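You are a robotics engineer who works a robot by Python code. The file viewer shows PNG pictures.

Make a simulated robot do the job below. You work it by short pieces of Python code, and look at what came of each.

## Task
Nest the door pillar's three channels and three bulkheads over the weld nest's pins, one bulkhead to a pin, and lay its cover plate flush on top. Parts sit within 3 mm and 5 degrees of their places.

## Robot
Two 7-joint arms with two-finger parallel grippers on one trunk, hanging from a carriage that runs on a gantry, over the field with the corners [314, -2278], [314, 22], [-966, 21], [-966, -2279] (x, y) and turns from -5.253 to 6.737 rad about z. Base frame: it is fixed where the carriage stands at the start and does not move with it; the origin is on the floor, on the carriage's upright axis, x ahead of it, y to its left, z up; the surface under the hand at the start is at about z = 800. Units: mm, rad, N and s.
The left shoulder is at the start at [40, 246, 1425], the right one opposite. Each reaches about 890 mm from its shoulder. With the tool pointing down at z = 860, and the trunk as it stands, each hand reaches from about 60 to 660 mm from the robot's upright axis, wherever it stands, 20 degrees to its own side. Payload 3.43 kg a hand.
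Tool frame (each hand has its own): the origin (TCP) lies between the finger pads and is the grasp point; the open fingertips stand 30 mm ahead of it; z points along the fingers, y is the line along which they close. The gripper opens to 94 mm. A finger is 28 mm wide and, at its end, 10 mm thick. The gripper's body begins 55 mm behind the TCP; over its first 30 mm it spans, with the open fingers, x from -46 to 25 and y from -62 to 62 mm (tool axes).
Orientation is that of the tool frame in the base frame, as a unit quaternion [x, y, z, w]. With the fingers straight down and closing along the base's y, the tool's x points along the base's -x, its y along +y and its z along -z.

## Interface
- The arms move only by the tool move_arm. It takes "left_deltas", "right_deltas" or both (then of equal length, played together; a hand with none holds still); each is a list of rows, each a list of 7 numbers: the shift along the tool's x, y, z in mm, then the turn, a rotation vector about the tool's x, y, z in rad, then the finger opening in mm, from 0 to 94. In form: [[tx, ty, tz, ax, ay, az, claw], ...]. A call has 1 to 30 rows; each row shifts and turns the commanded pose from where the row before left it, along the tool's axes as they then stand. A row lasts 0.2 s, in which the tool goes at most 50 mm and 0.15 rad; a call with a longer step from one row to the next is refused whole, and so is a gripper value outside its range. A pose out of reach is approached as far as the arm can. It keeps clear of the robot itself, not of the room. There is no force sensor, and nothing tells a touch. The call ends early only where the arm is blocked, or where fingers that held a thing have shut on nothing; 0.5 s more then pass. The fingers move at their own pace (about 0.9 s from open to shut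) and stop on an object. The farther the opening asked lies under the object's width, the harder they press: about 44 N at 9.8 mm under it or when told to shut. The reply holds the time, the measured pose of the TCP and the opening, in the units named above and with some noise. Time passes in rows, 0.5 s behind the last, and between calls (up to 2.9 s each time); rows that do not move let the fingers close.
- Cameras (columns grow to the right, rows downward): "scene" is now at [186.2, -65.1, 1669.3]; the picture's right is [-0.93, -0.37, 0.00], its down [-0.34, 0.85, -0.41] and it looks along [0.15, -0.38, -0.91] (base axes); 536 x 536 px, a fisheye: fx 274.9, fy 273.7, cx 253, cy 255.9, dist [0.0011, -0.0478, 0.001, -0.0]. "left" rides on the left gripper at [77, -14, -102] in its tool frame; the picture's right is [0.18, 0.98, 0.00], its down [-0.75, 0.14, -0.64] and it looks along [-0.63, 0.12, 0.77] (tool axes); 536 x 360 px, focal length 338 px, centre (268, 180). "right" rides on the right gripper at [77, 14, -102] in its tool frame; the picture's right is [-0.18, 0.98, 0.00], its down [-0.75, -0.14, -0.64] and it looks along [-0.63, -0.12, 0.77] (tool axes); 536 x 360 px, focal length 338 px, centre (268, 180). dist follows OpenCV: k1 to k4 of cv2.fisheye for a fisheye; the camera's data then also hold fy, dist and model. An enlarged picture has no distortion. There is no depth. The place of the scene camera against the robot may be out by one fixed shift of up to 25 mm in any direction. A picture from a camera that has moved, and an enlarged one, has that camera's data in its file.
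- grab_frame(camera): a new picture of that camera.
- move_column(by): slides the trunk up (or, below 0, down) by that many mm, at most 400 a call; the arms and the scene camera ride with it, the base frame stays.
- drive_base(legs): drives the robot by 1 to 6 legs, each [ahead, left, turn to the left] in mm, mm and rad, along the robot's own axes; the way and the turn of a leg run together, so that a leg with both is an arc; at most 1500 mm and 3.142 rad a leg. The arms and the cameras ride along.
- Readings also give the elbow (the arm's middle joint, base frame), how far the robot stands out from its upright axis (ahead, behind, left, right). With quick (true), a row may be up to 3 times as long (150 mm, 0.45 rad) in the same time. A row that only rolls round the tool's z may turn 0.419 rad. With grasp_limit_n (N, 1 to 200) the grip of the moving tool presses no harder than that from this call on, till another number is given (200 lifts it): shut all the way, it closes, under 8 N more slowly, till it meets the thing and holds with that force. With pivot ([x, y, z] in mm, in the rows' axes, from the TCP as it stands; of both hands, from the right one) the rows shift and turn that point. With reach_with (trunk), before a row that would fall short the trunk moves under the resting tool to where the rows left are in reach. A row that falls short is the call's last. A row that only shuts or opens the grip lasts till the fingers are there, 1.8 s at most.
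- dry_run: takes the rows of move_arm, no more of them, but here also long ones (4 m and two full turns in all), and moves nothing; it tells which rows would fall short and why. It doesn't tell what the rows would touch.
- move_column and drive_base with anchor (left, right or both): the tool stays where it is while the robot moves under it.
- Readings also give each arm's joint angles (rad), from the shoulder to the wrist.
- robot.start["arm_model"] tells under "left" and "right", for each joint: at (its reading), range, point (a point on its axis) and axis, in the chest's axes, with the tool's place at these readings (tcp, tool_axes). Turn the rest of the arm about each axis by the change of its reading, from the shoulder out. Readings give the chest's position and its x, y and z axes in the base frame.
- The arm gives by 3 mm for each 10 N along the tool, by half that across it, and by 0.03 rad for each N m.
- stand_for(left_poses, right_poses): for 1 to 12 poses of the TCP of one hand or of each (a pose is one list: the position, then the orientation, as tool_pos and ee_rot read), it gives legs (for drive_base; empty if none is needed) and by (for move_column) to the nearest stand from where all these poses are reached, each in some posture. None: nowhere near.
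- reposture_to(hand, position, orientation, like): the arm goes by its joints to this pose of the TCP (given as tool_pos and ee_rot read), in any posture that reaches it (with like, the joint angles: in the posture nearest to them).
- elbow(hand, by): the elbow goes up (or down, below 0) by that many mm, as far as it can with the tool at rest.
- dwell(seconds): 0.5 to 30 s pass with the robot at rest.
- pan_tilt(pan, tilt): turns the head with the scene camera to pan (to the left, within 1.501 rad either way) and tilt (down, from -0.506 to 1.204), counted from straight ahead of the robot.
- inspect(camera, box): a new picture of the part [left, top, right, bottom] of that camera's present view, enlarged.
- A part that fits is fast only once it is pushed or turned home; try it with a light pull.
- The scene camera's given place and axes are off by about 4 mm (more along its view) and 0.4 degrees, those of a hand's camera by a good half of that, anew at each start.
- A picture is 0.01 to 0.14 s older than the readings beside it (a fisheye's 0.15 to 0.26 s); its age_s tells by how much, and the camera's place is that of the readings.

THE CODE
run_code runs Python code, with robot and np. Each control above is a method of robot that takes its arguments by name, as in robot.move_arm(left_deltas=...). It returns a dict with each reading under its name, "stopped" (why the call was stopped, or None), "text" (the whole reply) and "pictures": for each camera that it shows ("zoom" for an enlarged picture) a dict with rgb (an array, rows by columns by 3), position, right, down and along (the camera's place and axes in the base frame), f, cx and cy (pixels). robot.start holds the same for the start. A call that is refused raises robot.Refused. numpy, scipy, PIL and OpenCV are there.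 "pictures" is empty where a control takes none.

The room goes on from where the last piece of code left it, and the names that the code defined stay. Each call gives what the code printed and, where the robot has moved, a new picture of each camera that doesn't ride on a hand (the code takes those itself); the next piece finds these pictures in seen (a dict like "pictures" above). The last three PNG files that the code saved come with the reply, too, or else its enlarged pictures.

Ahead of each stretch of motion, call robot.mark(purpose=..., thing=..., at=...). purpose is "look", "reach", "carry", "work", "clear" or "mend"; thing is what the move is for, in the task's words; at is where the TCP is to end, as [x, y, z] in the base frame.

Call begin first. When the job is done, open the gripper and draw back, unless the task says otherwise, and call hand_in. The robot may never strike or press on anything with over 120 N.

Request:
begin()

```text
The code runs in /workdir/runs/start0.
time: 0.0
left_tool_pos: [542.4, -20.1, 1106.7]
left_ee_rot: [0.0, 1.0, 0.0, 0.001]
left_finger_gap: 93.6
left_joint angles: [0.585, -0.274, -0.424, 1.372, 0.051, -2.011, 0.456]
left_elbow: [238.8, 142.3, 1174.4]
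right_tool_pos: [401.7, -483.4, 1144.6]
right_ee_rot: [0.001, 1.0, -0.001, 0.0]
right_finger_gap: 94.3
right_joint angles: [-0.534, 2.147, 0.059, 1.915, -0.901, 0.29, 2.194]
right_elbow: [161.2, -529.7, 1568.7]
trunk travel left (down, up): [-578.0, 203.0]
robot x, y, heading: [4.1, -0.0, 0.003]
stands out: [593.0, 94.0, 317.0, 609.0]
chest position: [-0.3, 0.2, 1424.8]
chest axes: [[1.0, 0.0, 0.0], [0.0, 1.0, 0.0], [0.0, 0.0, 1.0]]
head pan, tilt: [-1.189, 1.152]
at 0 s; pictures: scene
```

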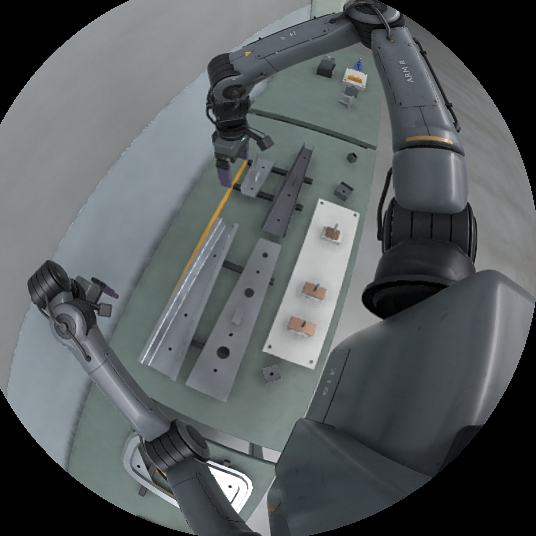

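```python
print(robot.start.keys())
print(robot.start['arm_model'])
p=robot.start['pictures']['scene']
print({k:v for k,v in p.items() if k!='rgb'})
r=robot.inspect(camera='scene',box=[120,120,400,420])
print(r['text'])
z=r['pictures']['zoom']; print({k:v for k,v in z.items() if k!='rgb'}, z['rgb'].shape)
```

```text
dict_keys(['stopped', 'text', 'time', 'left_tool_pos', 'left_ee_rot', 'left_finger_gap', 'left_joint angles', 'left_elbow', 'right_tool_pos', 'right_ee_rot', 'right_finger_gap', 'right_joint angles', 'right_elbow', 'trunk travel left (down, up)', 'robot x, y, heading', 'stands out', 'chest position', 'chest axes', 'head pan, tilt', 'pictures', 'arm_model'])
{'left': {'at': [0.58556, -0.27437, -0.42412, 1.37131, 0.05027, -2.00992, 0.45518], 'range': [[-1.15192, 2.96706], [-0.40143, 2.56563], [-2.56563, 2.56563], [0.03491, 2.51327], [-1.46608, 1.46608], [-2.00713, 2.00713], [-3.00197, 3.00197]], 'point': [[40.0, 173.2, 0.0], [40.0, 246.2, 0.0], [94.1, 218.6, -81.5], [242.1, 142.0, -253.1], [477.5, 11.1, -160.9], [541.0, -20.0, -127.6], [541.1, -20.0, -182.6]], 'axis': [[0.0, -1.0, 0.0], [0.8334, 0.0, 0.5526], [-0.532, 0.2709, 0.8023], [-0.4794, -0.8773, -0.0217], [-0.3831, 0.187, 0.9046], [-0.4392, -0.8984, -0.0003], [-0.0012, 0.0003, 1.0]], 'slides': [False, False, False, False, False, False, False], 'tcp': [541.2, -20.1, -317.6], 'tool_axes': [[-1.0, -0.0004, -0.0012], [-0.0004, 1.0, -0.0003], [0.0012, -0.0003, -1.0]]}, 'right': {'at': [-0.53372, 2.14658, 0.05986, 1.91498, -0.90024, 0.28903, 2.19405], 'range': [[-1.15192, 2.96706], [-0.40143, 2.56563], [-2.56563, 2.56563], [0.03491, 2.51327], [-1.46608, 1.46608], [-2.00713, 2.00713], [-3.00197, 3.00197]], 'point': [[40.0, -173.2, 0.0], [40.0, -246.2, 0.0], [68.2, -331.4, 47.7], [161.5, -529.3, 144.3], [388.4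, -464.9, -15.3], [401.4, -482.9, -90.2], [401.4, -482.9, -145.2]], 'axis': [[0.0, -1.0, 0.0], [-0.8609, 0.0, 0.5087], [0.277, -0.8387, 0.4688], [0.3743, 0.5436, 0.7513], [0.5593, -0.7786, 0.2846], [0.8121, 0.5835, 0.0003], [0.0, 0.0004, -1.0]], 'slides': [False, False, False, False, False, False, False], 'tcp': [401.4, -482.9, -280.2], 'tool_axes': [[-1.0, 0.0001, 0.0], [0.0001, 1.0, 0.0004], [0.0, 0.0004, -1.0]]}}
{'position': array([ 186.2,  -65.1, 1669.3]), 'right': array([-0.9277, -0.3733,  0.    ]), 'down': array([-0.341 ,  0.8473, -0.4072]), 'along': array([ 0.152 , -0.3778, -0.9133]), 'f': 274.9, 'cx': 253.0, 'cy': 255.9, 'fy': 273.7, 'dist': array([ 0.0011, -0.0478,  0.001 , -0.    ]), 'model': 'fisheye', 'age_s': 0.167}
1.37 times; it has an f, cx and cy of its own
{'position': array([ 186.2,  -65.1, 1669.3]), 'right': array([-0.9277, -0.3733,  0.    ]), 'down': array([-0.341 ,  0.8473, -0.4072]), 'along': array([ 0.152 , -0.3778, -0.9133]), 'f': 377.1, 'cx': 251.3, 'cy': 234.0, 'age_s': 0.167} (536, 536, 3)
at 0 s; pictures: 002_zoom.png
```

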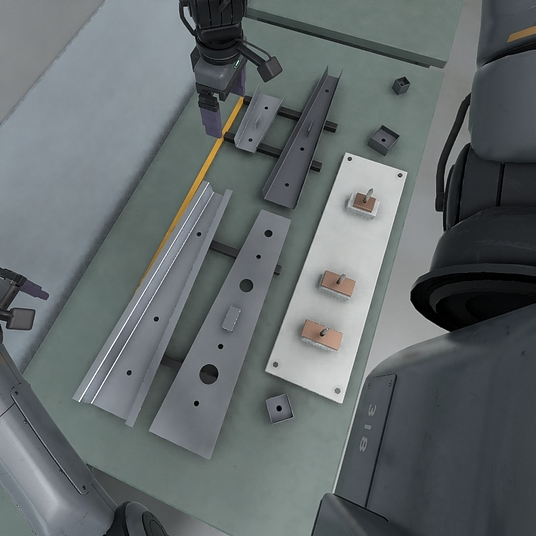

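```python
from PIL import Image
import cv2
Z={}
def zoom(name,box,cam='scene'):
    r=robot.inspect(camera=cam,box=box)
    z=r['pictures']['zoom']; Z[name]=z
    print(name,r['text'],z['rgb'].shape, z['f'],z['cx'],z['cy'])
    return z
def save(name,img,s=1):
    im=Image.fromarray(img)
    if s!=1: im=im.resize((int(im.width*s),int(im.height*s)),Image.BICUBIC)
    im.save(name+'.png')
save('a',zoom('a',[230,135,330,245])['rgb'],2)
save('b',zoom('b',[130,210,290,410])['rgb'],2)
save('c',zoom('c',[250,190,370,390])['rgb'],2)
```

```text
a 4.34 times; it has an f, cx and cy of its own (536, 536, 3) 1193.1 136.6 583.2
b 2.21 times; it has an f, cx and cy of its own (536, 536, 3) 608.6 390.1 110.7
c 2.32 times; it has an f, cx and cy of its own (536, 536, 3) 637.0 111.4 167.1
at 0 s; pictures: a.png, b.png, c.png
```

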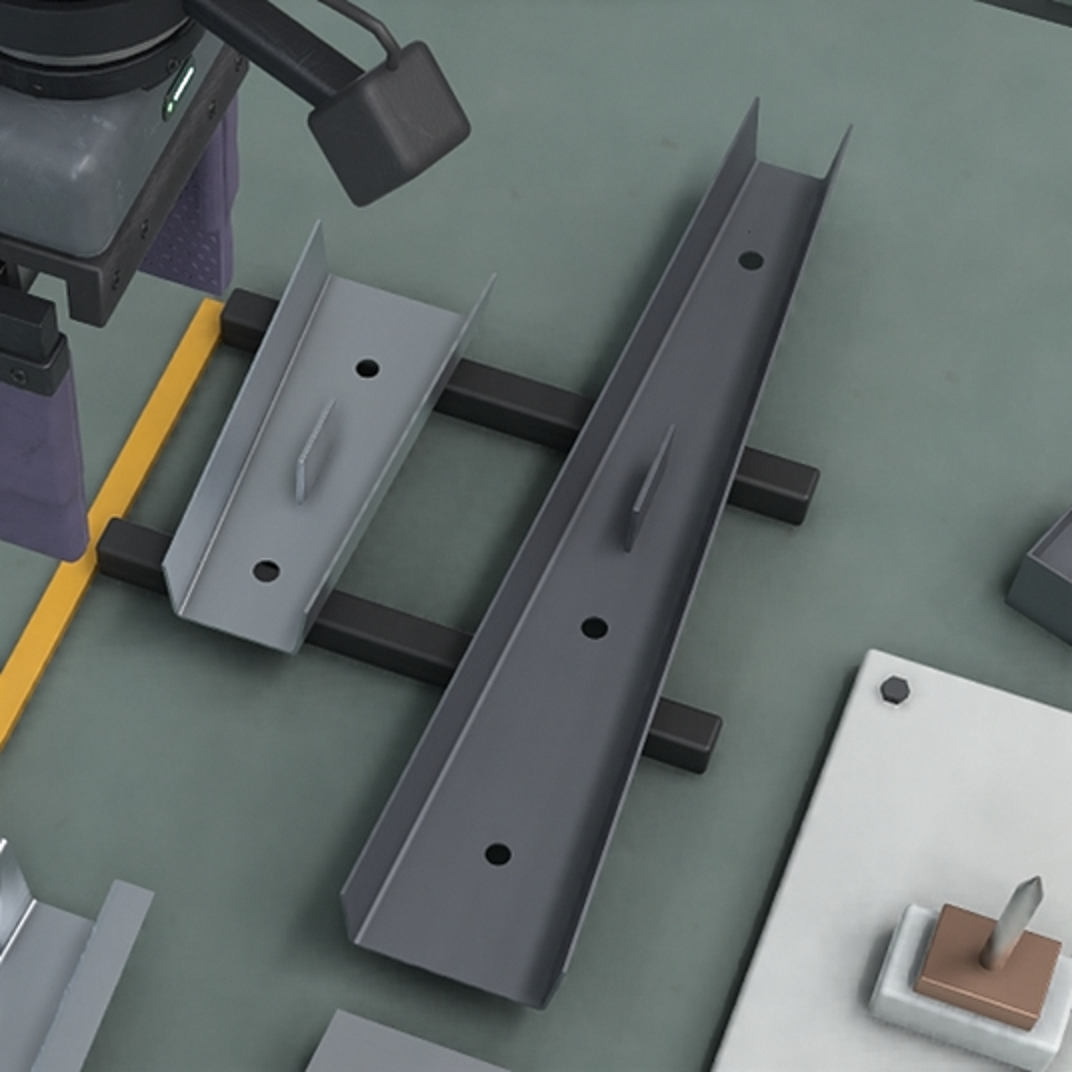

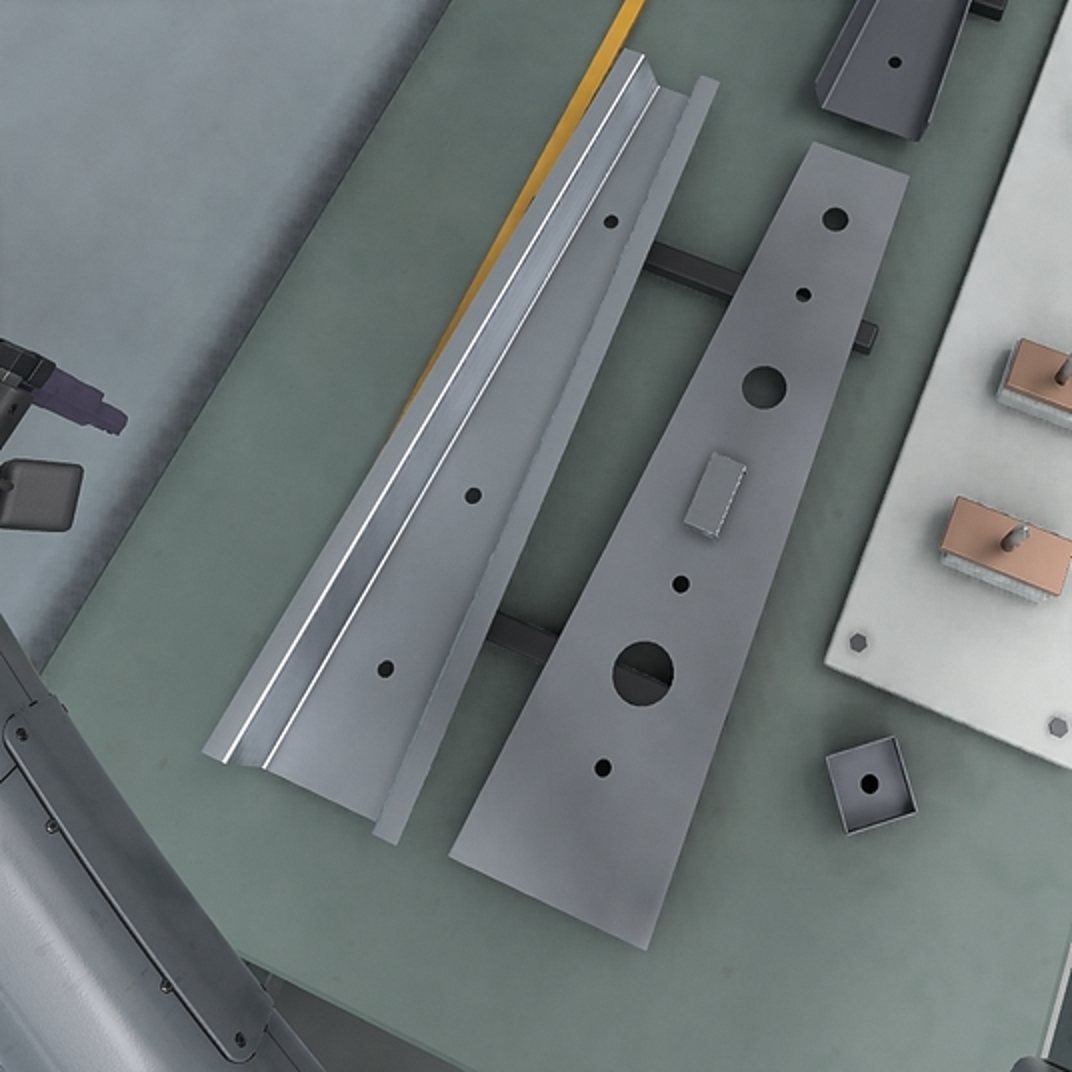

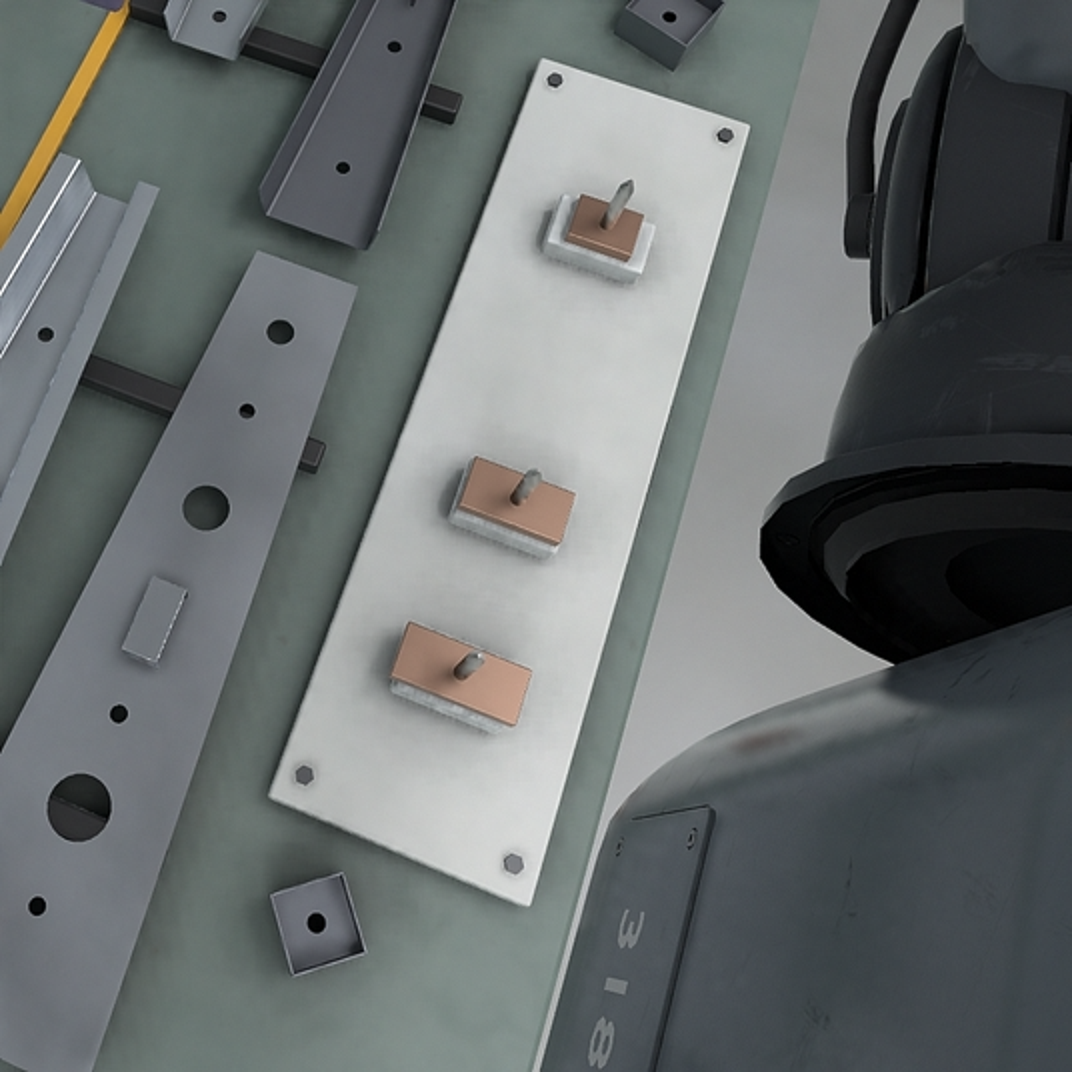

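```python
save('a',zoom('d',[322,145,377,205])['rgb'],2)
L0=robot.grab_frame(camera='left')['pictures']['left']
R0=robot.grab_frame(camera='right')['pictures']['right']
save('b',L0['rgb'],2);save('c',R0['rgb'],2)
for p in (L0,R0): print({k:v for k,v in p.items() if k!='rgb'})
```

```text
d 7.09 times; it has an f, cx and cy of its own (536, 536, 3) 1949.0 -491.7 910.3
{'position': array([ 465. ,  -33.4, 1208.8]), 'right': array([-0.1844,  0.9828, -0.0016]), 'down': array([0.7525, 0.1421, 0.6431]), 'along': array([ 0.6324,  0.1173, -0.7658]), 'f': 337.8, 'cx': 268.0, 'cy': 180.0, 'age_s': 0.088}
{'position': array([ 324.4, -468.6, 1246.1]), 'right': array([ 1.845e-01,  9.828e-01, -7.000e-04]), 'down': array([ 0.754 , -0.1411,  0.6416]), 'along': array([ 0.6304, -0.1189, -0.7671]), 'f': 337.8, 'cx': 268.0, 'cy': 180.0, 'age_s': 0.091}
at 0 s; pictures: a.png, b.png, c.png
```

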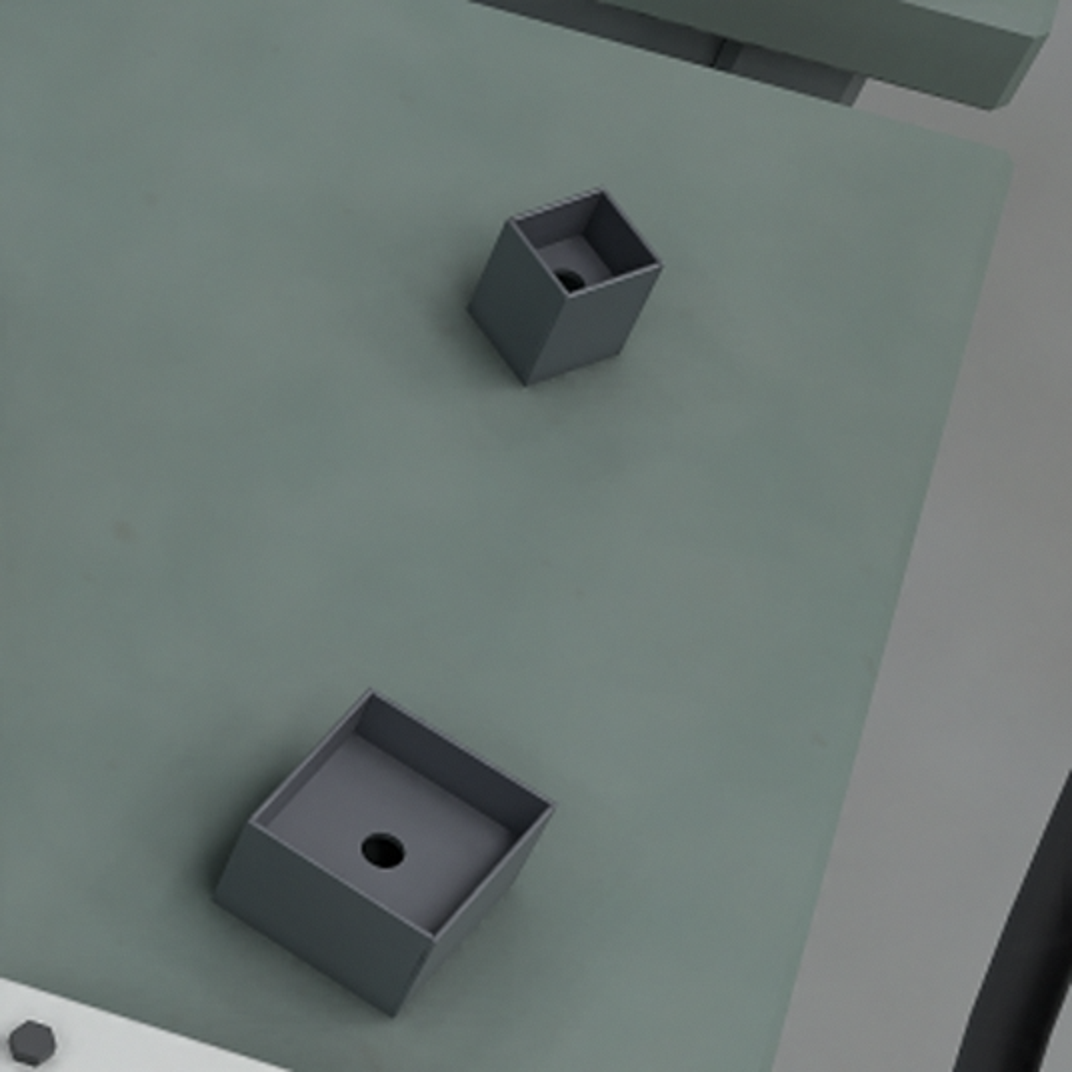

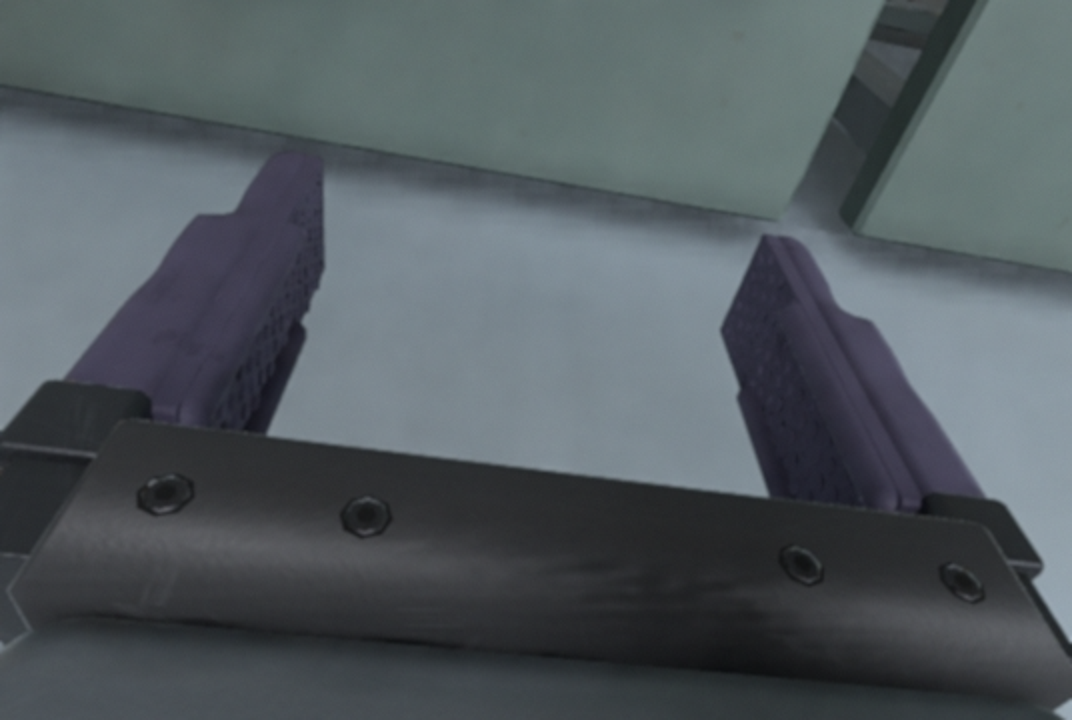

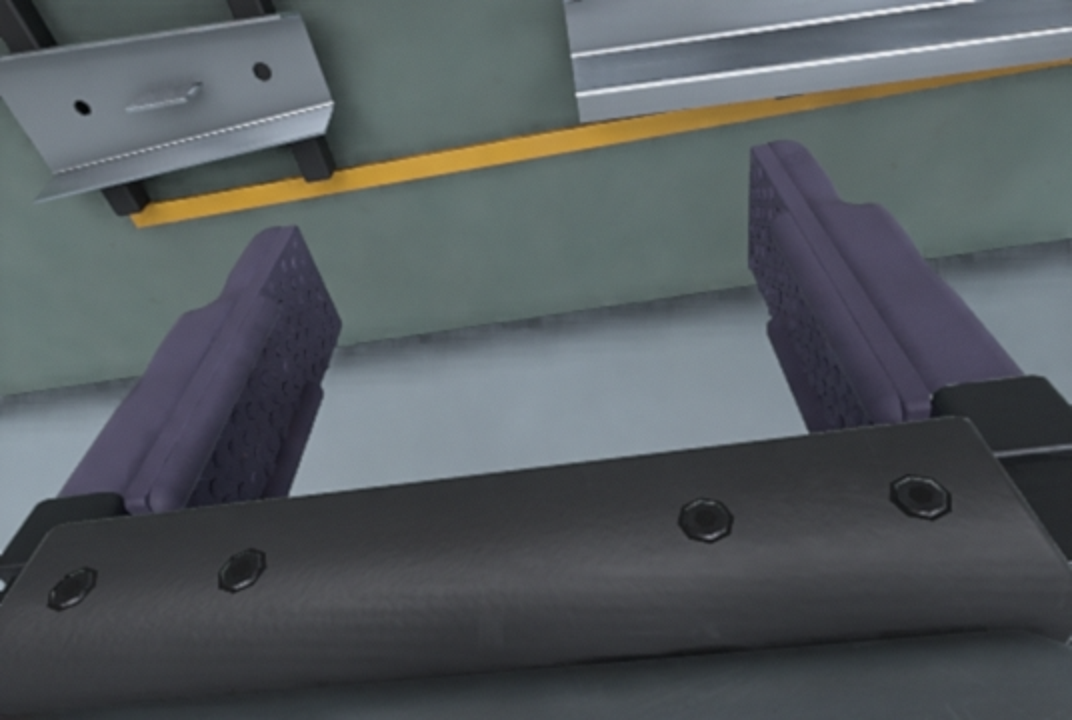

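```python
np.set_printoptions(precision=2,suppress=True,linewidth=150)
def ray(p,u,v):
    d=p['along']+p['right']*(u-p['cx'])/p['f']+p['down']*(v-p['cy'])/p['f']
    return d/np.linalg.norm(d)
def onz(p,u,v,z):
    d=ray(p,u,v); return p['position']+d*(z-p['position'][2])/d[2]
def proj(p,X):
    X=np.asarray(X,float)-p['position']
    a=X@p['along']
    return np.stack([p['cx']+p['f']*(X@p['right'])/a,p['cy']+p['f']*(X@p['down'])/a],-1)
def tri(obs):
    A=np.zeros((3,3));b=np.zeros(3)
    for p,u,v in obs:
        d=ray(p,u,v);M=np.eye(3)-np.outer(d,d);A+=M;b+=M@p['position']
    X=np.linalg.solve(A,b)
    res=[np.linalg.norm(np.cross(X-p['position'],ray(p,u,v))) for p,u,v in obs]
    return X,np.array(res)
def show(n,pts,z):
    for k,(u,v) in pts.items(): print(n,k,onz(Z[n],u/2,v/2,z))
show('a',dict(s1=(367,368),s2=(266,571),m1=(751,260),m2=(594,628),m3=(497,854),mc1=(356,942),mc2=(545,1008),mc3=(759,162),mc4=(822,179),sc1=(329,276),sc2=(460,314),sc3=(180,614),sc4=(294,653)),820)
show('b',dict(h1=(611,221),h2=(473,495),h3=(386,669),c1=(804,295),c2=(681,584),c3=(603,768),cc1=(813,142),cc2=(909,176),cc3=(450,855),cc4=(646,949),bk=(870,784)),820)
show('c',dict(p1=(610,222),p2=(519,498),p3=(462,673)),845)
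show('d',dict(b1=(468,308),b2=(526,385),b3=(620,352),B1=(214,897),B2=(394,1017)),800)
print(tri([(Z['a'],367/2,368/2),(R0,82/2,107/2)]),tri([(Z['a'],266/2,571/2),(R0,262/2,71/2)]))
save('a',zoom('e',[280,275,340,340])['rgb'],2)
save('b',zoom('f',[205,285,265,345])['rgb'],2)
save('c',zoom('g',[135,325,200,390])['rgb'],2)
```

```text
a s1 [ 437.18 -803.92  820.  ]
a s2 [ 437.2  -680.43  820.  ]
a m1 [ 293.42 -932.06  820.  ]
a m2 [ 293.96 -705.28  820.  ]
a m3 [ 294.47 -582.33  820.  ]
a mc1 [ 333.62 -521.71  820.  ]
a mc2 [ 252.29 -521.79  820.  ]
a mc3 [ 308.31 -992.87  820.  ]
a mc4 [ 277.13 -993.61  820.  ]
a sc1 [ 473.5  -848.96  820.  ]
a sc2 [ 408.73 -850.09  820.  ]
a sc3 [ 463.25 -645.14  820.  ]
a sc4 [ 409.69 -644.56  820.  ]
b h1 [ 447.61 -368.47  820.  ]
b h2 [ 447.78 -143.82  820.  ]
b h3 [447.49 -21.42 820.  ]
b c1 [ 288.74 -367.42  820.  ]
b c2 [ 289.65 -143.06  820.  ]
b c3 [289.96 -20.91 820.  ]
b cc1 [ 329.14 -489.52  820.  ]
b cc2 [ 249.14 -489.61  820.  ]
b cc3 [356.9   59.07 820.  ]
b cc4 [223.24  59.61 820.  ]
b bk [129.1  -75.67 820.  ]
c p1 [  92.33 -596.71  845.  ]
c p2 [  94.41 -368.69  845.  ]
c p3 [  95.13 -244.68  845.  ]
d b1 [  115.88 -1038.33   800.  ]
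d b2 [   93.23 -1015.34   800.  ]
d b3 [   70.51 -1038.15   800.  ]
d B1 [ 130.67 -802.87  800.  ]
d B2 [  75.6  -782.45  800.  ]
(array([ 376.03, -629.7 , 1021.45]), array([1.89, 1.89])) (array([ 404.17, -613.56,  913.52]), array([5.4, 5.4]))
e 7.27 times; it has an f, cx and cy of its own (536, 536, 3) 1999.5 -169.9 -131.7
f 7.27 times; it has an f, cx and cy of its own (536, 536, 3) 1999.5 405.8 -180.3
g 6.13 times; it has an f, cx and cy of its own (536, 536, 3) 1684.5 863.6 -440.8
at 0 s; pictures: a.png, b.png, c.png
```

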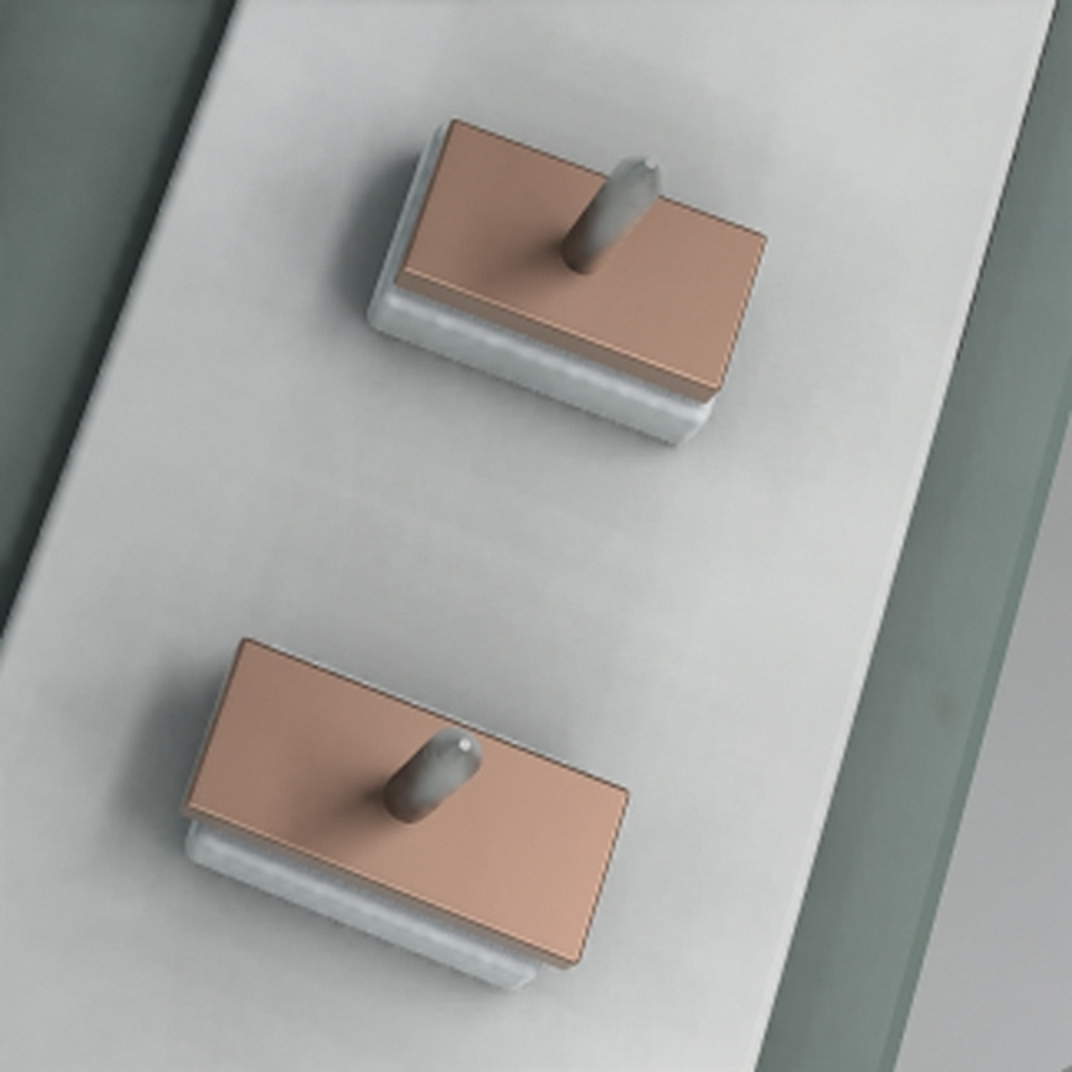

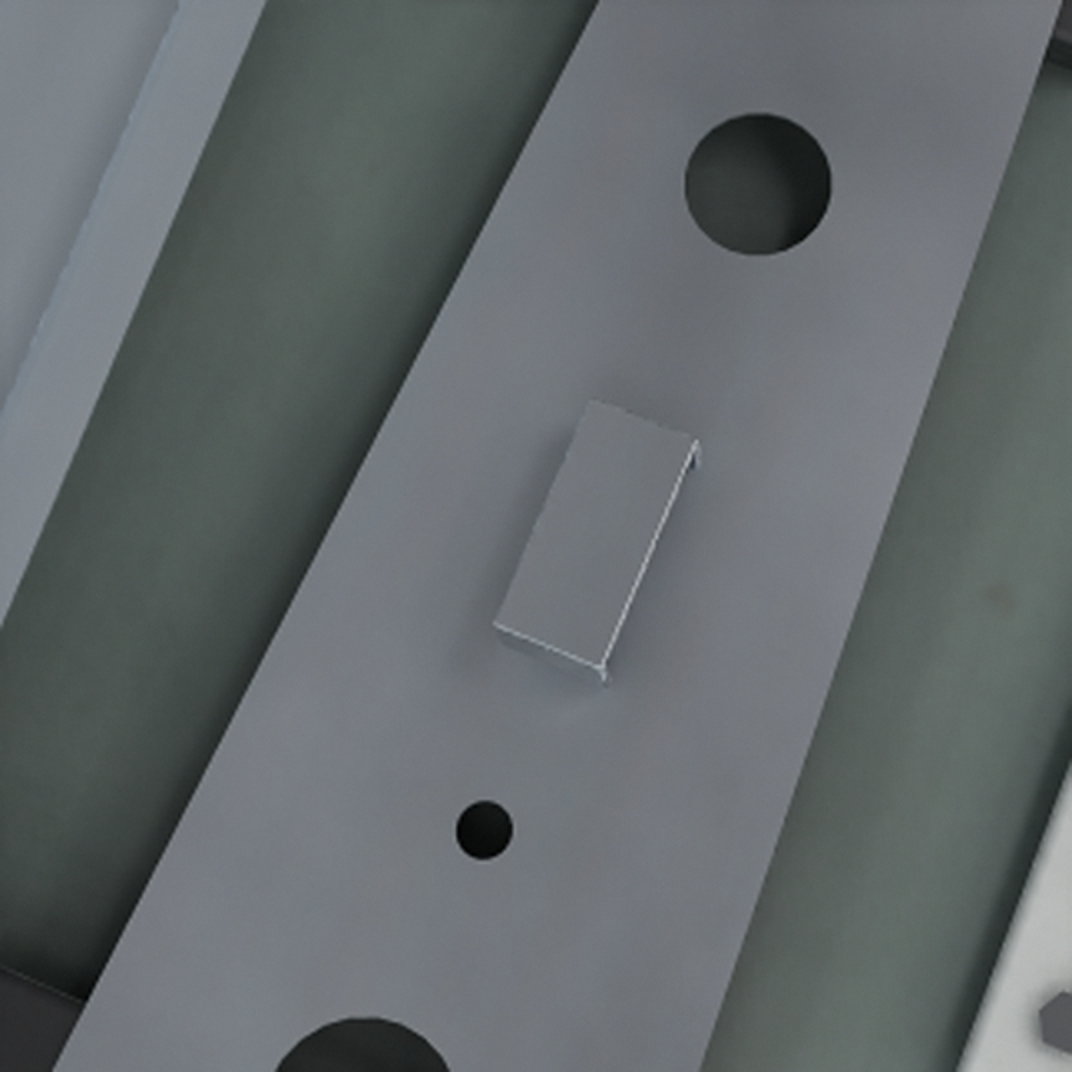

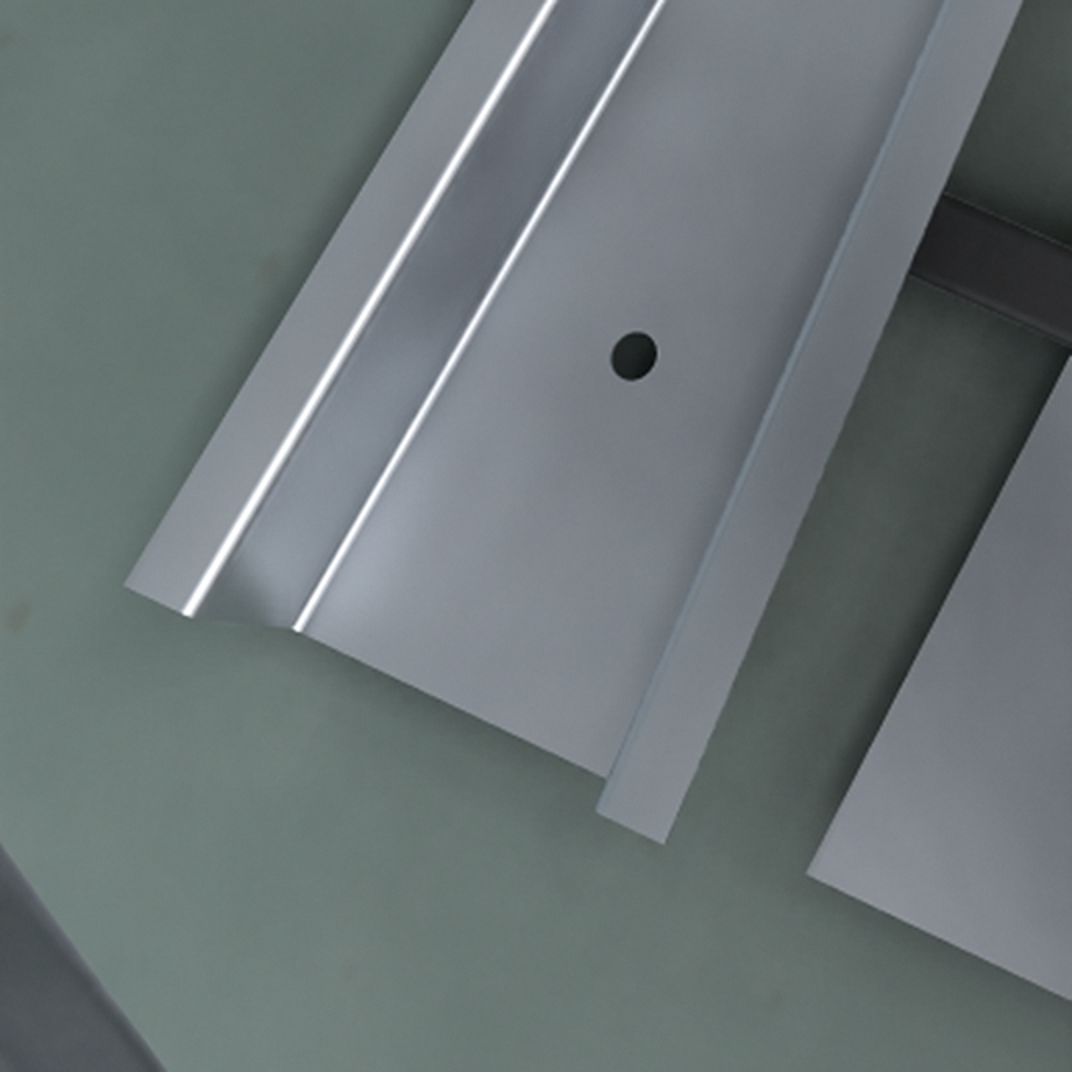

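```python
save('a',zoom('h',[198,208,253,263])['rgb'],2)
save('b',zoom('i',[245,335,305,395])['rgb'],2)
save('c',zoom('j',[305,195,365,255])['rgb'],2)
for z in (815,):
    show('g',dict(f1=(298,630),h=(634,356)),z)
for z in (850,855,860,865):
    show('g',dict(o1=(124,585),i1=(189,615),i2=(596,811),o2=(665,844)),z)
```

```text
h 7.27 times; it has an f, cx and cy of its own (536, 536, 3) 1999.5 472.8 420.7
i 7.22 times; it has an f, cx and cy of its own (536, 536, 3) 1984.8 90.0 -590.4
j 7.27 times; it has an f, cx and cy of its own (536, 536, 3) 1999.5 -364.0 511.5
g f1 [492.18  60.18 815.  ]
g h [449.64 -21.23 815.  ]
g o1 [520.53  61.63 850.  ]
g i1 [503.74  61.47 850.  ]
g i2 [400.33  61.86 850.  ]
g o2 [383.26  61.89 850.  ]
g o1 [518.49  60.86 855.  ]
g i1 [501.8   60.69 855.  ]
g i2 [399.03  61.09 855.  ]
g o2 [382.06  61.11 855.  ]
g o1 [516.45  60.08 860.  ]
g i1 [499.87  59.92 860.  ]
g i2 [397.72  60.31 860.  ]
g o2 [380.85  60.34 860.  ]
g o1 [514.4   59.31 865.  ]
g i1 [497.93  59.15 865.  ]
g i2 [396.41  59.54 865.  ]
g o2 [379.65  59.56 865.  ]
at 0 s; pictures: a.png, b.png, c.png
```

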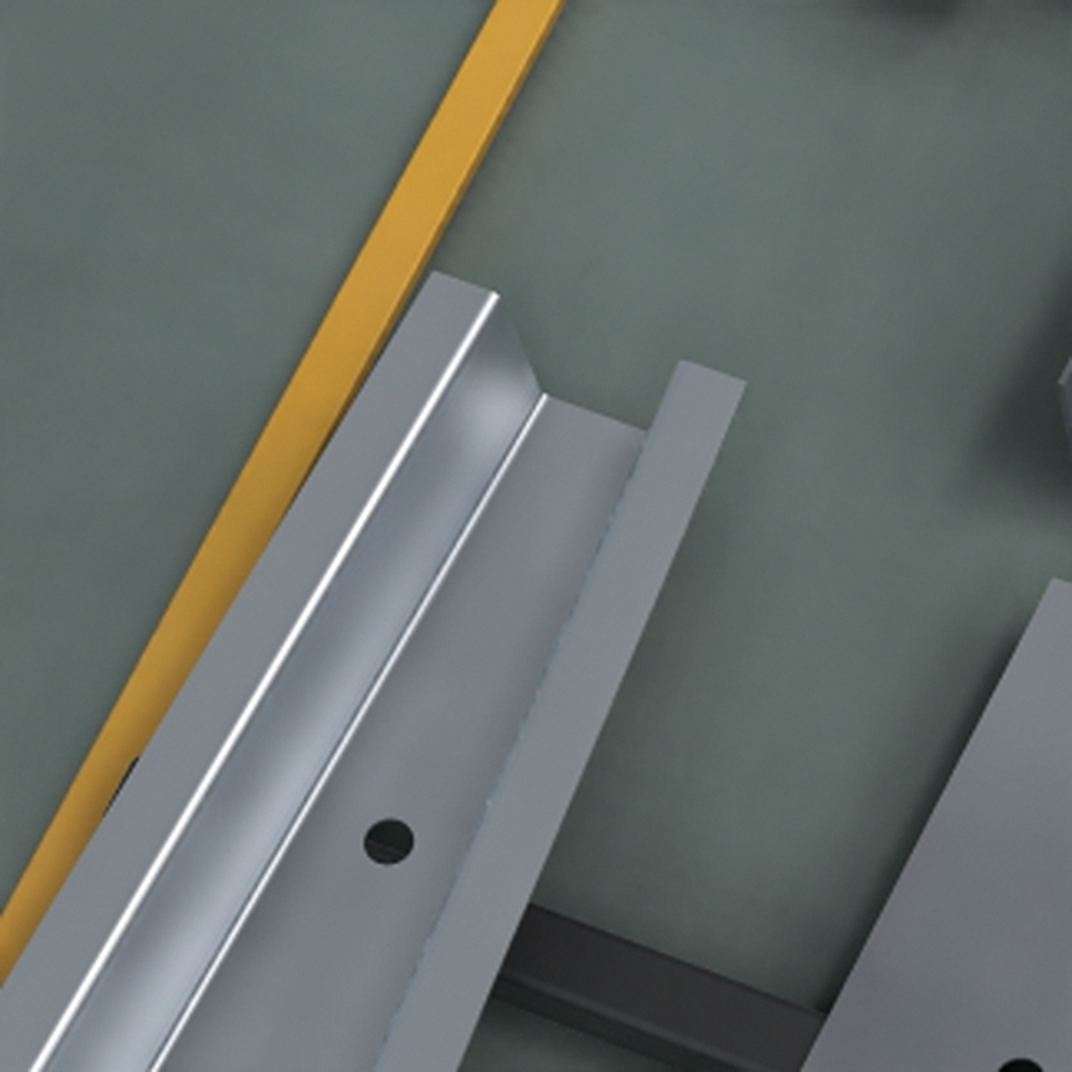

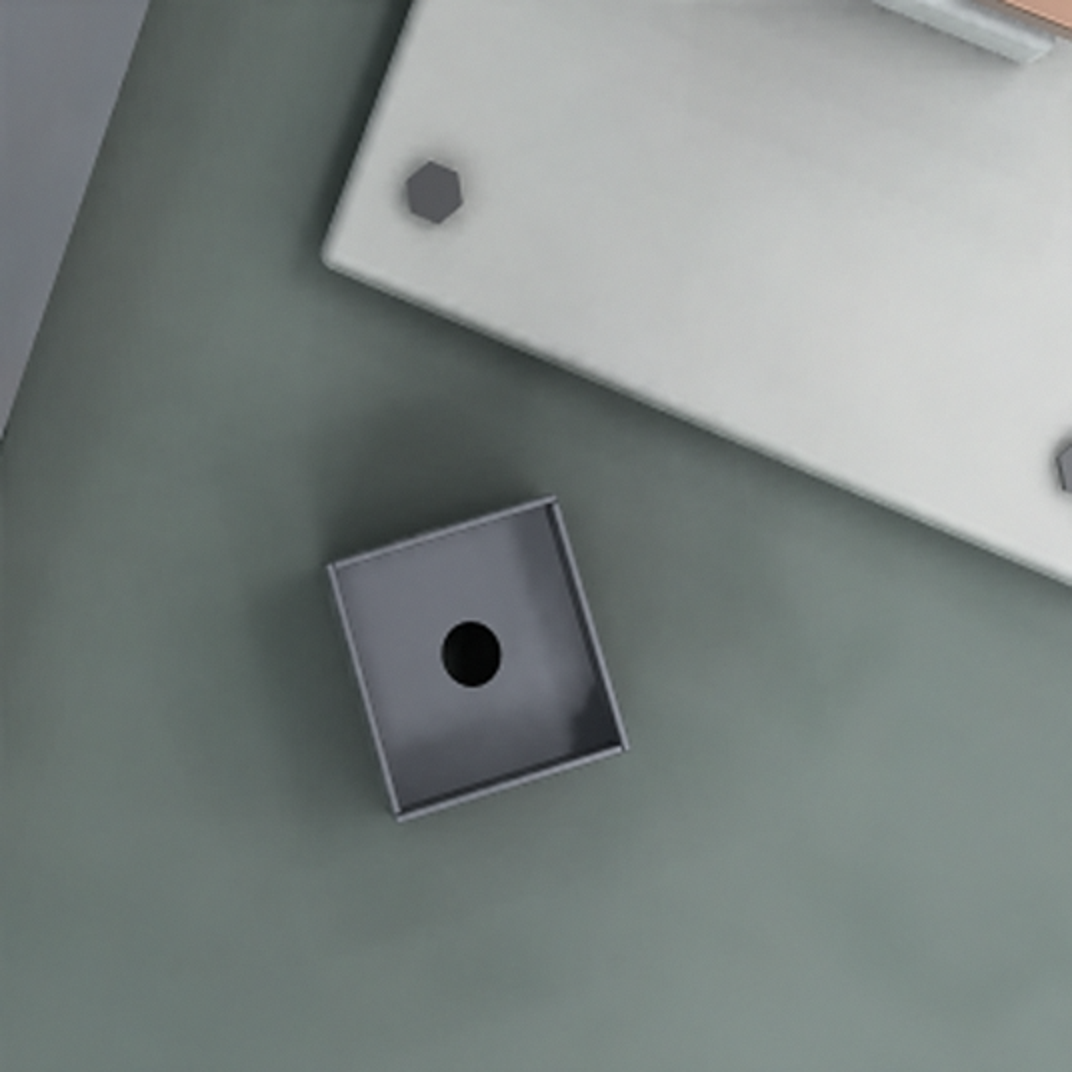

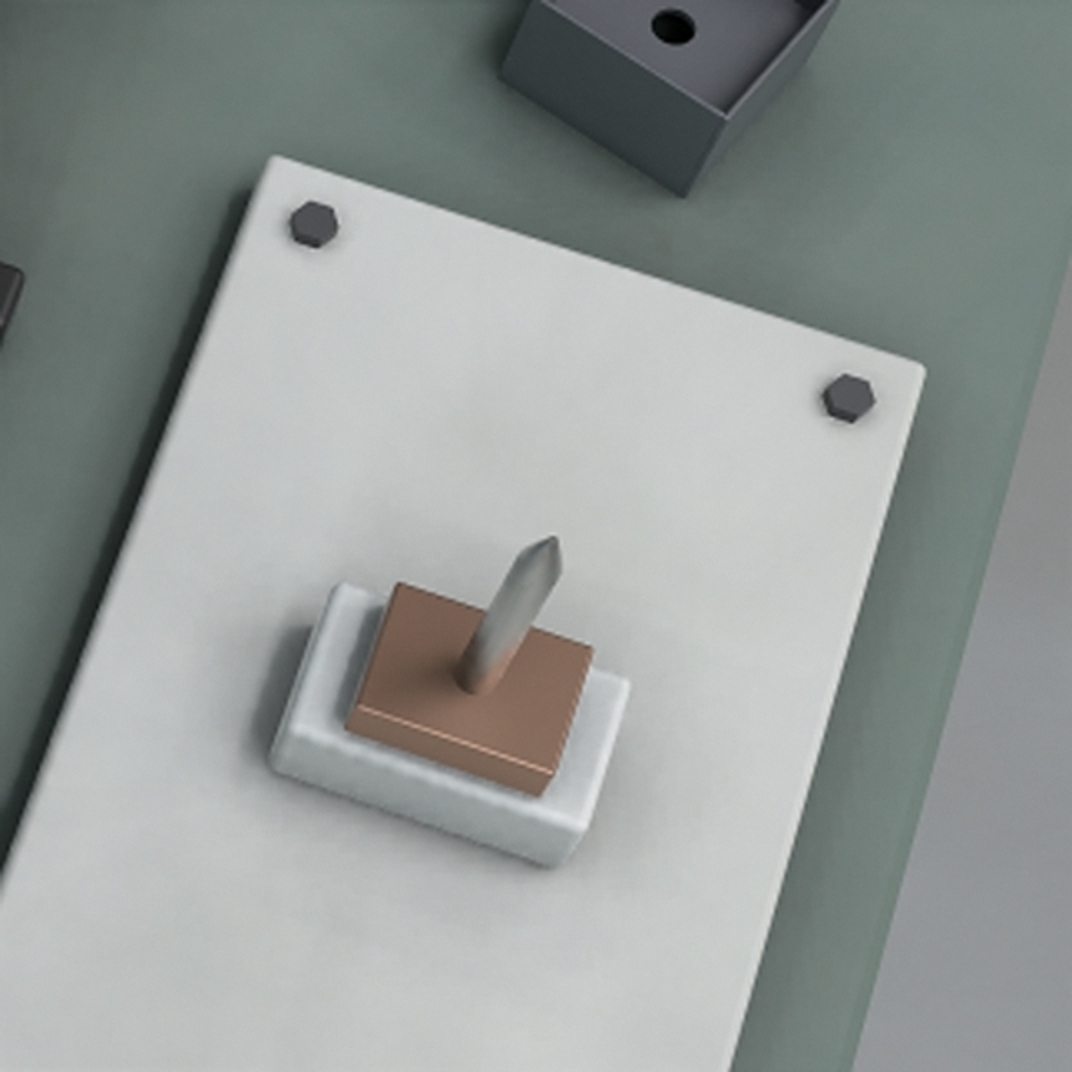

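```python
from scipy.spatial.transform import Rotation as Rot
from scipy import ndimage as ndi
from scipy.optimize import least_squares
from PIL import ImageDraw
def fproj(p,X):
    X=np.asarray(X,float)-p['position']
    x,y,a=X@p['right'],X@p['down'],X@p['along']
    if p.get('model')=='fisheye':
        r=np.hypot(x,y);t=np.arctan2(r,a);k=p['dist']
        td=t*(1+k[0]*t**2+k[1]*t**4+k[2]*t**6+k[3]*t**8)
        return np.array([p['cx']+p['f']*td*x/r,p['cy']+p['fy']*td*y/r])
    return np.array([p['cx']+p['f']*x/a,p['cy']+p['f']*y/a])
def grab(cam): return robot.grab_frame(camera=cam)['pictures'][cam]
def zat(cam,X,half=28,p=None):
    p=p or grab(cam); u,v=fproj(p,X); H,W=p['rgb'].shape[:2]
    hx=half if cam=='scene' else half*536/360
    u=np.clip(u,hx,W-hx);v=np.clip(v,half,H-half)
    z=robot.inspect(camera=cam,box=[int(u-hx),int(v-half),int(u+hx),int(v+half)])['pictures']['zoom']
    z['cam']=cam
    return z
def fithole(z,uv,rpx,search=None):
    g=ndi.gaussian_filter(z['rgb'].astype(float).mean(2),0.8)
    search=search if search is not None else 3*rpx
    resp=ndi.gaussian_filter(g,rpx*0.5)-ndi.gaussian_filter(g,rpx*1.1)
    yy,xx=np.mgrid[:g.shape[0],:g.shape[1]]
    resp[np.hypot(xx-uv[0],yy-uv[1])>search]=1e9
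    cy,cx=np.unravel_index(resp.argmin(),g.shape);c=np.array([cx,cy],float)
    for it in range(2):
        pts=[]
        for t in np.linspace(0,2*np.pi,72,endpoint=False):
            rr=np.arange(0.35*rpx,1.6*rpx,0.1);d=np.array([np.cos(t),np.sin(t)])
            s=ndi.map_coordinates(g,[c[1]+rr*d[1],c[0]+rr*d[0]],order=1,mode='nearest')
            ds=ndi.gaussian_filter1d(s,8,order=1,mode='nearest');pts.append(c+rr[ds.argmax()]*d)
        pts=np.array(pts,np.float32);keep=np.ones(len(pts),bool)
        for k in range(4):
            (ex,ey),(a,b),an=cv2.fitEllipse(pts[keep]);an_=np.radians(an)
            q=(pts-[ex,ey])@np.array([[np.cos(an_),-np.sin(an_)],[np.sin(an_),np.cos(an_)]])
            e=(np.hypot(q[:,0]/(a/2),q[:,1]/(b/2))-1)*(a+b)/4
            keep=np.abs(e)<max(0.4,2.5*np.median(np.abs(e)))
        c=np.array([ex,ey])
    return c+0.5,(a,b,an),float(np.std(e[keep])),keep.mean()
OBS=[]
def camdat(z): return {k:z[k] for k in ('position','right','down','along','f','cx','cy','cam') if k in z}
def sheet(tiles,name,n=5):
    if not tiles: return
    s=tiles[0].shape[0];rows=(len(tiles)+n-1)//n
    im=np.zeros((rows*s,min(n,len(tiles))*s,3),np.uint8)
    for i,t in enumerate(tiles): im[i//n*s:(i//n+1)*s,i%n*s:(i%n+1)*s]=t
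    save(name,im)
def tile(z,c,r,label='',ell=None,S=240):
    k=S/(2*r);M=np.array([[k,0,S/2-0.5-k*(c[0]-0.5)],[0,k,S/2-0.5-k*(c[1]-0.5)]])
    t=cv2.warpAffine(z['rgb'],M,(S,S),flags=cv2.INTER_CUBIC)
    if ell: cv2.ellipse(t,((S/2-.5,S/2-.5),(ell[0]*k,ell[1]*k),ell[2]),(255,0,0),1)
    cv2.drawMarker(t,(S//2,S//2),(0,255,0),cv2.MARKER_CROSS,7,1)
    cv2.putText(t,label,(3,14),0,0.5,(255,255,0),1)
    return t
def holes(cam,pts,view,rad=6,half=None,search=None,out='a',rec=True):
    p=grab(cam);tiles=[];res={}
    for k,X in pts.items():
        X=np.array(X,float);uv=fproj(p,X);H,W=p['rgb'].shape[:2]
        if not(0<uv[0]<W and 0<uv[1]<H): print(k,'out of view',uv);continue
        z=zat(cam,X,half or (28 if cam=='scene' else 45),p)
        rpx=z['f']*rad/((X-z['position'])@z['along'])
        c,ell,sd,fr=fithole(z,proj(z,X),rpx,None if search is None else search*rpx)
        Y=onz(z,*c,X[2]);res[k]=(camdat(z),c[0],c[1])
        print(cam,k,Y,'dia %.1f %.1f sd %.2f fr %.2f'%(ell[0]/rpx*rad,ell[1]/rpx*rad,sd,fr))
        if rec: OBS.append(dict(view=view,cam=cam,name=k,p=camdat(z),uv=c))
        tiles.append(tile(z,c,2.5*rpx,k,ell))
    sheet(tiles,out);return res
P0=dict(s1=[437,-804,820],s2=[437,-680,820],m1=[293,-932,820],m2=[294,-705,820],m3=[294,-582,820],h1=[447,-368,820],h2=[447,-144,820],h3=[447,-21,820],c1=[289,-367,820],c2=[289,-143,820],c3=[290,-21,820],bm=[129,-76,820],bl=onz(Z['d'],383/2,850/2,820))
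_=holes('scene',P0,'S0')
for nm,zn,uv in (('p2','e',(650,162)),('p3','e',(465,745)),('p1','j',(553,539))):
    Z[zn]['cam']='scene';OBS.append(dict(view='S0',cam='scene',name=nm,p=camdat(Z[zn]),uv=np.array(uv)/2))
show('h',dict(o1=(434,270),i1=(496,293),i2=(681,359),o2=(746,382)),860);show('h',dict(f=(545,395)),815)
show('i',dict(a=(327,565),b=(556,495),c=(629,750),d=(397,823)),840)
show('d',dict(a=(249,821),b=(371,687),c=(555,805),d=(434,941),e=(509,219),f=(603,187),g=(663,266),h=(569,297)),840)
for i in range(3):
    r=robot.grab_frame(camera='scene');print(r.keys(),r['pictures']['scene']['position'],r['pictures']['scene']['along']*1000)
    r=robot.grab_frame(camera='left');print(r['pictures']['left']['position'],r['pictures']['left']['along']*1000)
```

```text
scene s1 [ 436.85 -803.7   820.  ] dia 8.3 10.6 sd 0.10 fr 1.00
scene s2 [ 437.02 -680.26  820.  ] dia 9.2 11.6 sd 0.11 fr 1.00
scene m1 [ 293.24 -931.72  820.  ] dia 8.8 11.5 sd 0.16 fr 0.99
scene m2 [ 293.81 -705.29  820.  ] dia 9.2 11.6 sd 0.11 fr 1.00
scene m3 [ 294.08 -582.26  820.  ] dia 9.0 10.7 sd 0.08 fr 1.00
scene h1 [ 447.54 -367.97  820.  ] dia 10.4 11.6 sd 0.08 fr 1.00
scene h2 [ 447.73 -143.49  820.  ] dia 11.0 12.2 sd 0.08 fr 1.00
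scene h3 [447.88 -21.37 820.  ] dia 10.2 11.9 sd 0.06 fr 1.00
scene c1 [ 289.41 -367.32  820.  ] dia 10.7 11.5 sd 0.09 fr 1.00
scene c2 [ 289.9  -142.99  820.  ] dia 11.4 12.0 sd 0.08 fr 1.00
scene c3 [290.18 -20.93 820.  ] dia 10.5 11.9 sd 0.08 fr 1.00
scene bm [129.49 -75.62 820.  ] dia 11.4 12.6 sd 0.08 fr 1.00
scene bl [  93.95 -817.86  820.  ] dia 9.0 11.5 sd 0.13 fr 1.00
h o1 [ 488.49 -492.04  860.  ]
h i1 [ 472.24 -491.74  860.  ]
h i2 [ 424.55 -491.5   860.  ]
h o2 [ 408.   -491.46  860.  ]
h f [ 464.78 -493.3   815.  ]
i a [161.66 -79.51 840.  ]
i b [ 125.2  -107.49  840.  ]
i c [ 97.56 -70.99 840.  ]
i d [133.69 -43.24 840.  ]
d a [ 130.98 -796.21  840.  ]
d b [ 111.95 -851.66  840.  ]
d c [  57.49 -831.4   840.  ]
d d [  76.78 -776.6   840.  ]
d e [  116.08 -1030.99   840.  ]
d f [   93.91 -1053.16   840.  ]
d g [   71.52 -1029.68   840.  ]
d h [   93.63 -1008.23   840.  ]
dict_keys(['stopped', 'text', 'taken', 'pictures']) [ 186.2  -65.1 1669.3] [ 152.  -377.8 -913.3]
[ 465.   -33.4 1208.8] [ 632.4  117.3 -765.8]
dict_keys(['stopped', 'text', 'taken', 'pictures']) [ 186.2  -65.1 1669.3] [ 152.  -377.8 -913.3]
[ 465.   -33.4 1208.8] [ 632.4  117.3 -765.8]
dict_keys(['stopped', 'text', 'taken', 'pictures']) [ 186.2  -65.1 1669.3] [ 152.  -377.8 -913.3]
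[ 465.   -33.4 1208.8] [ 632.4  117.3 -765.8]
at 0 s; pictures: a.png
```

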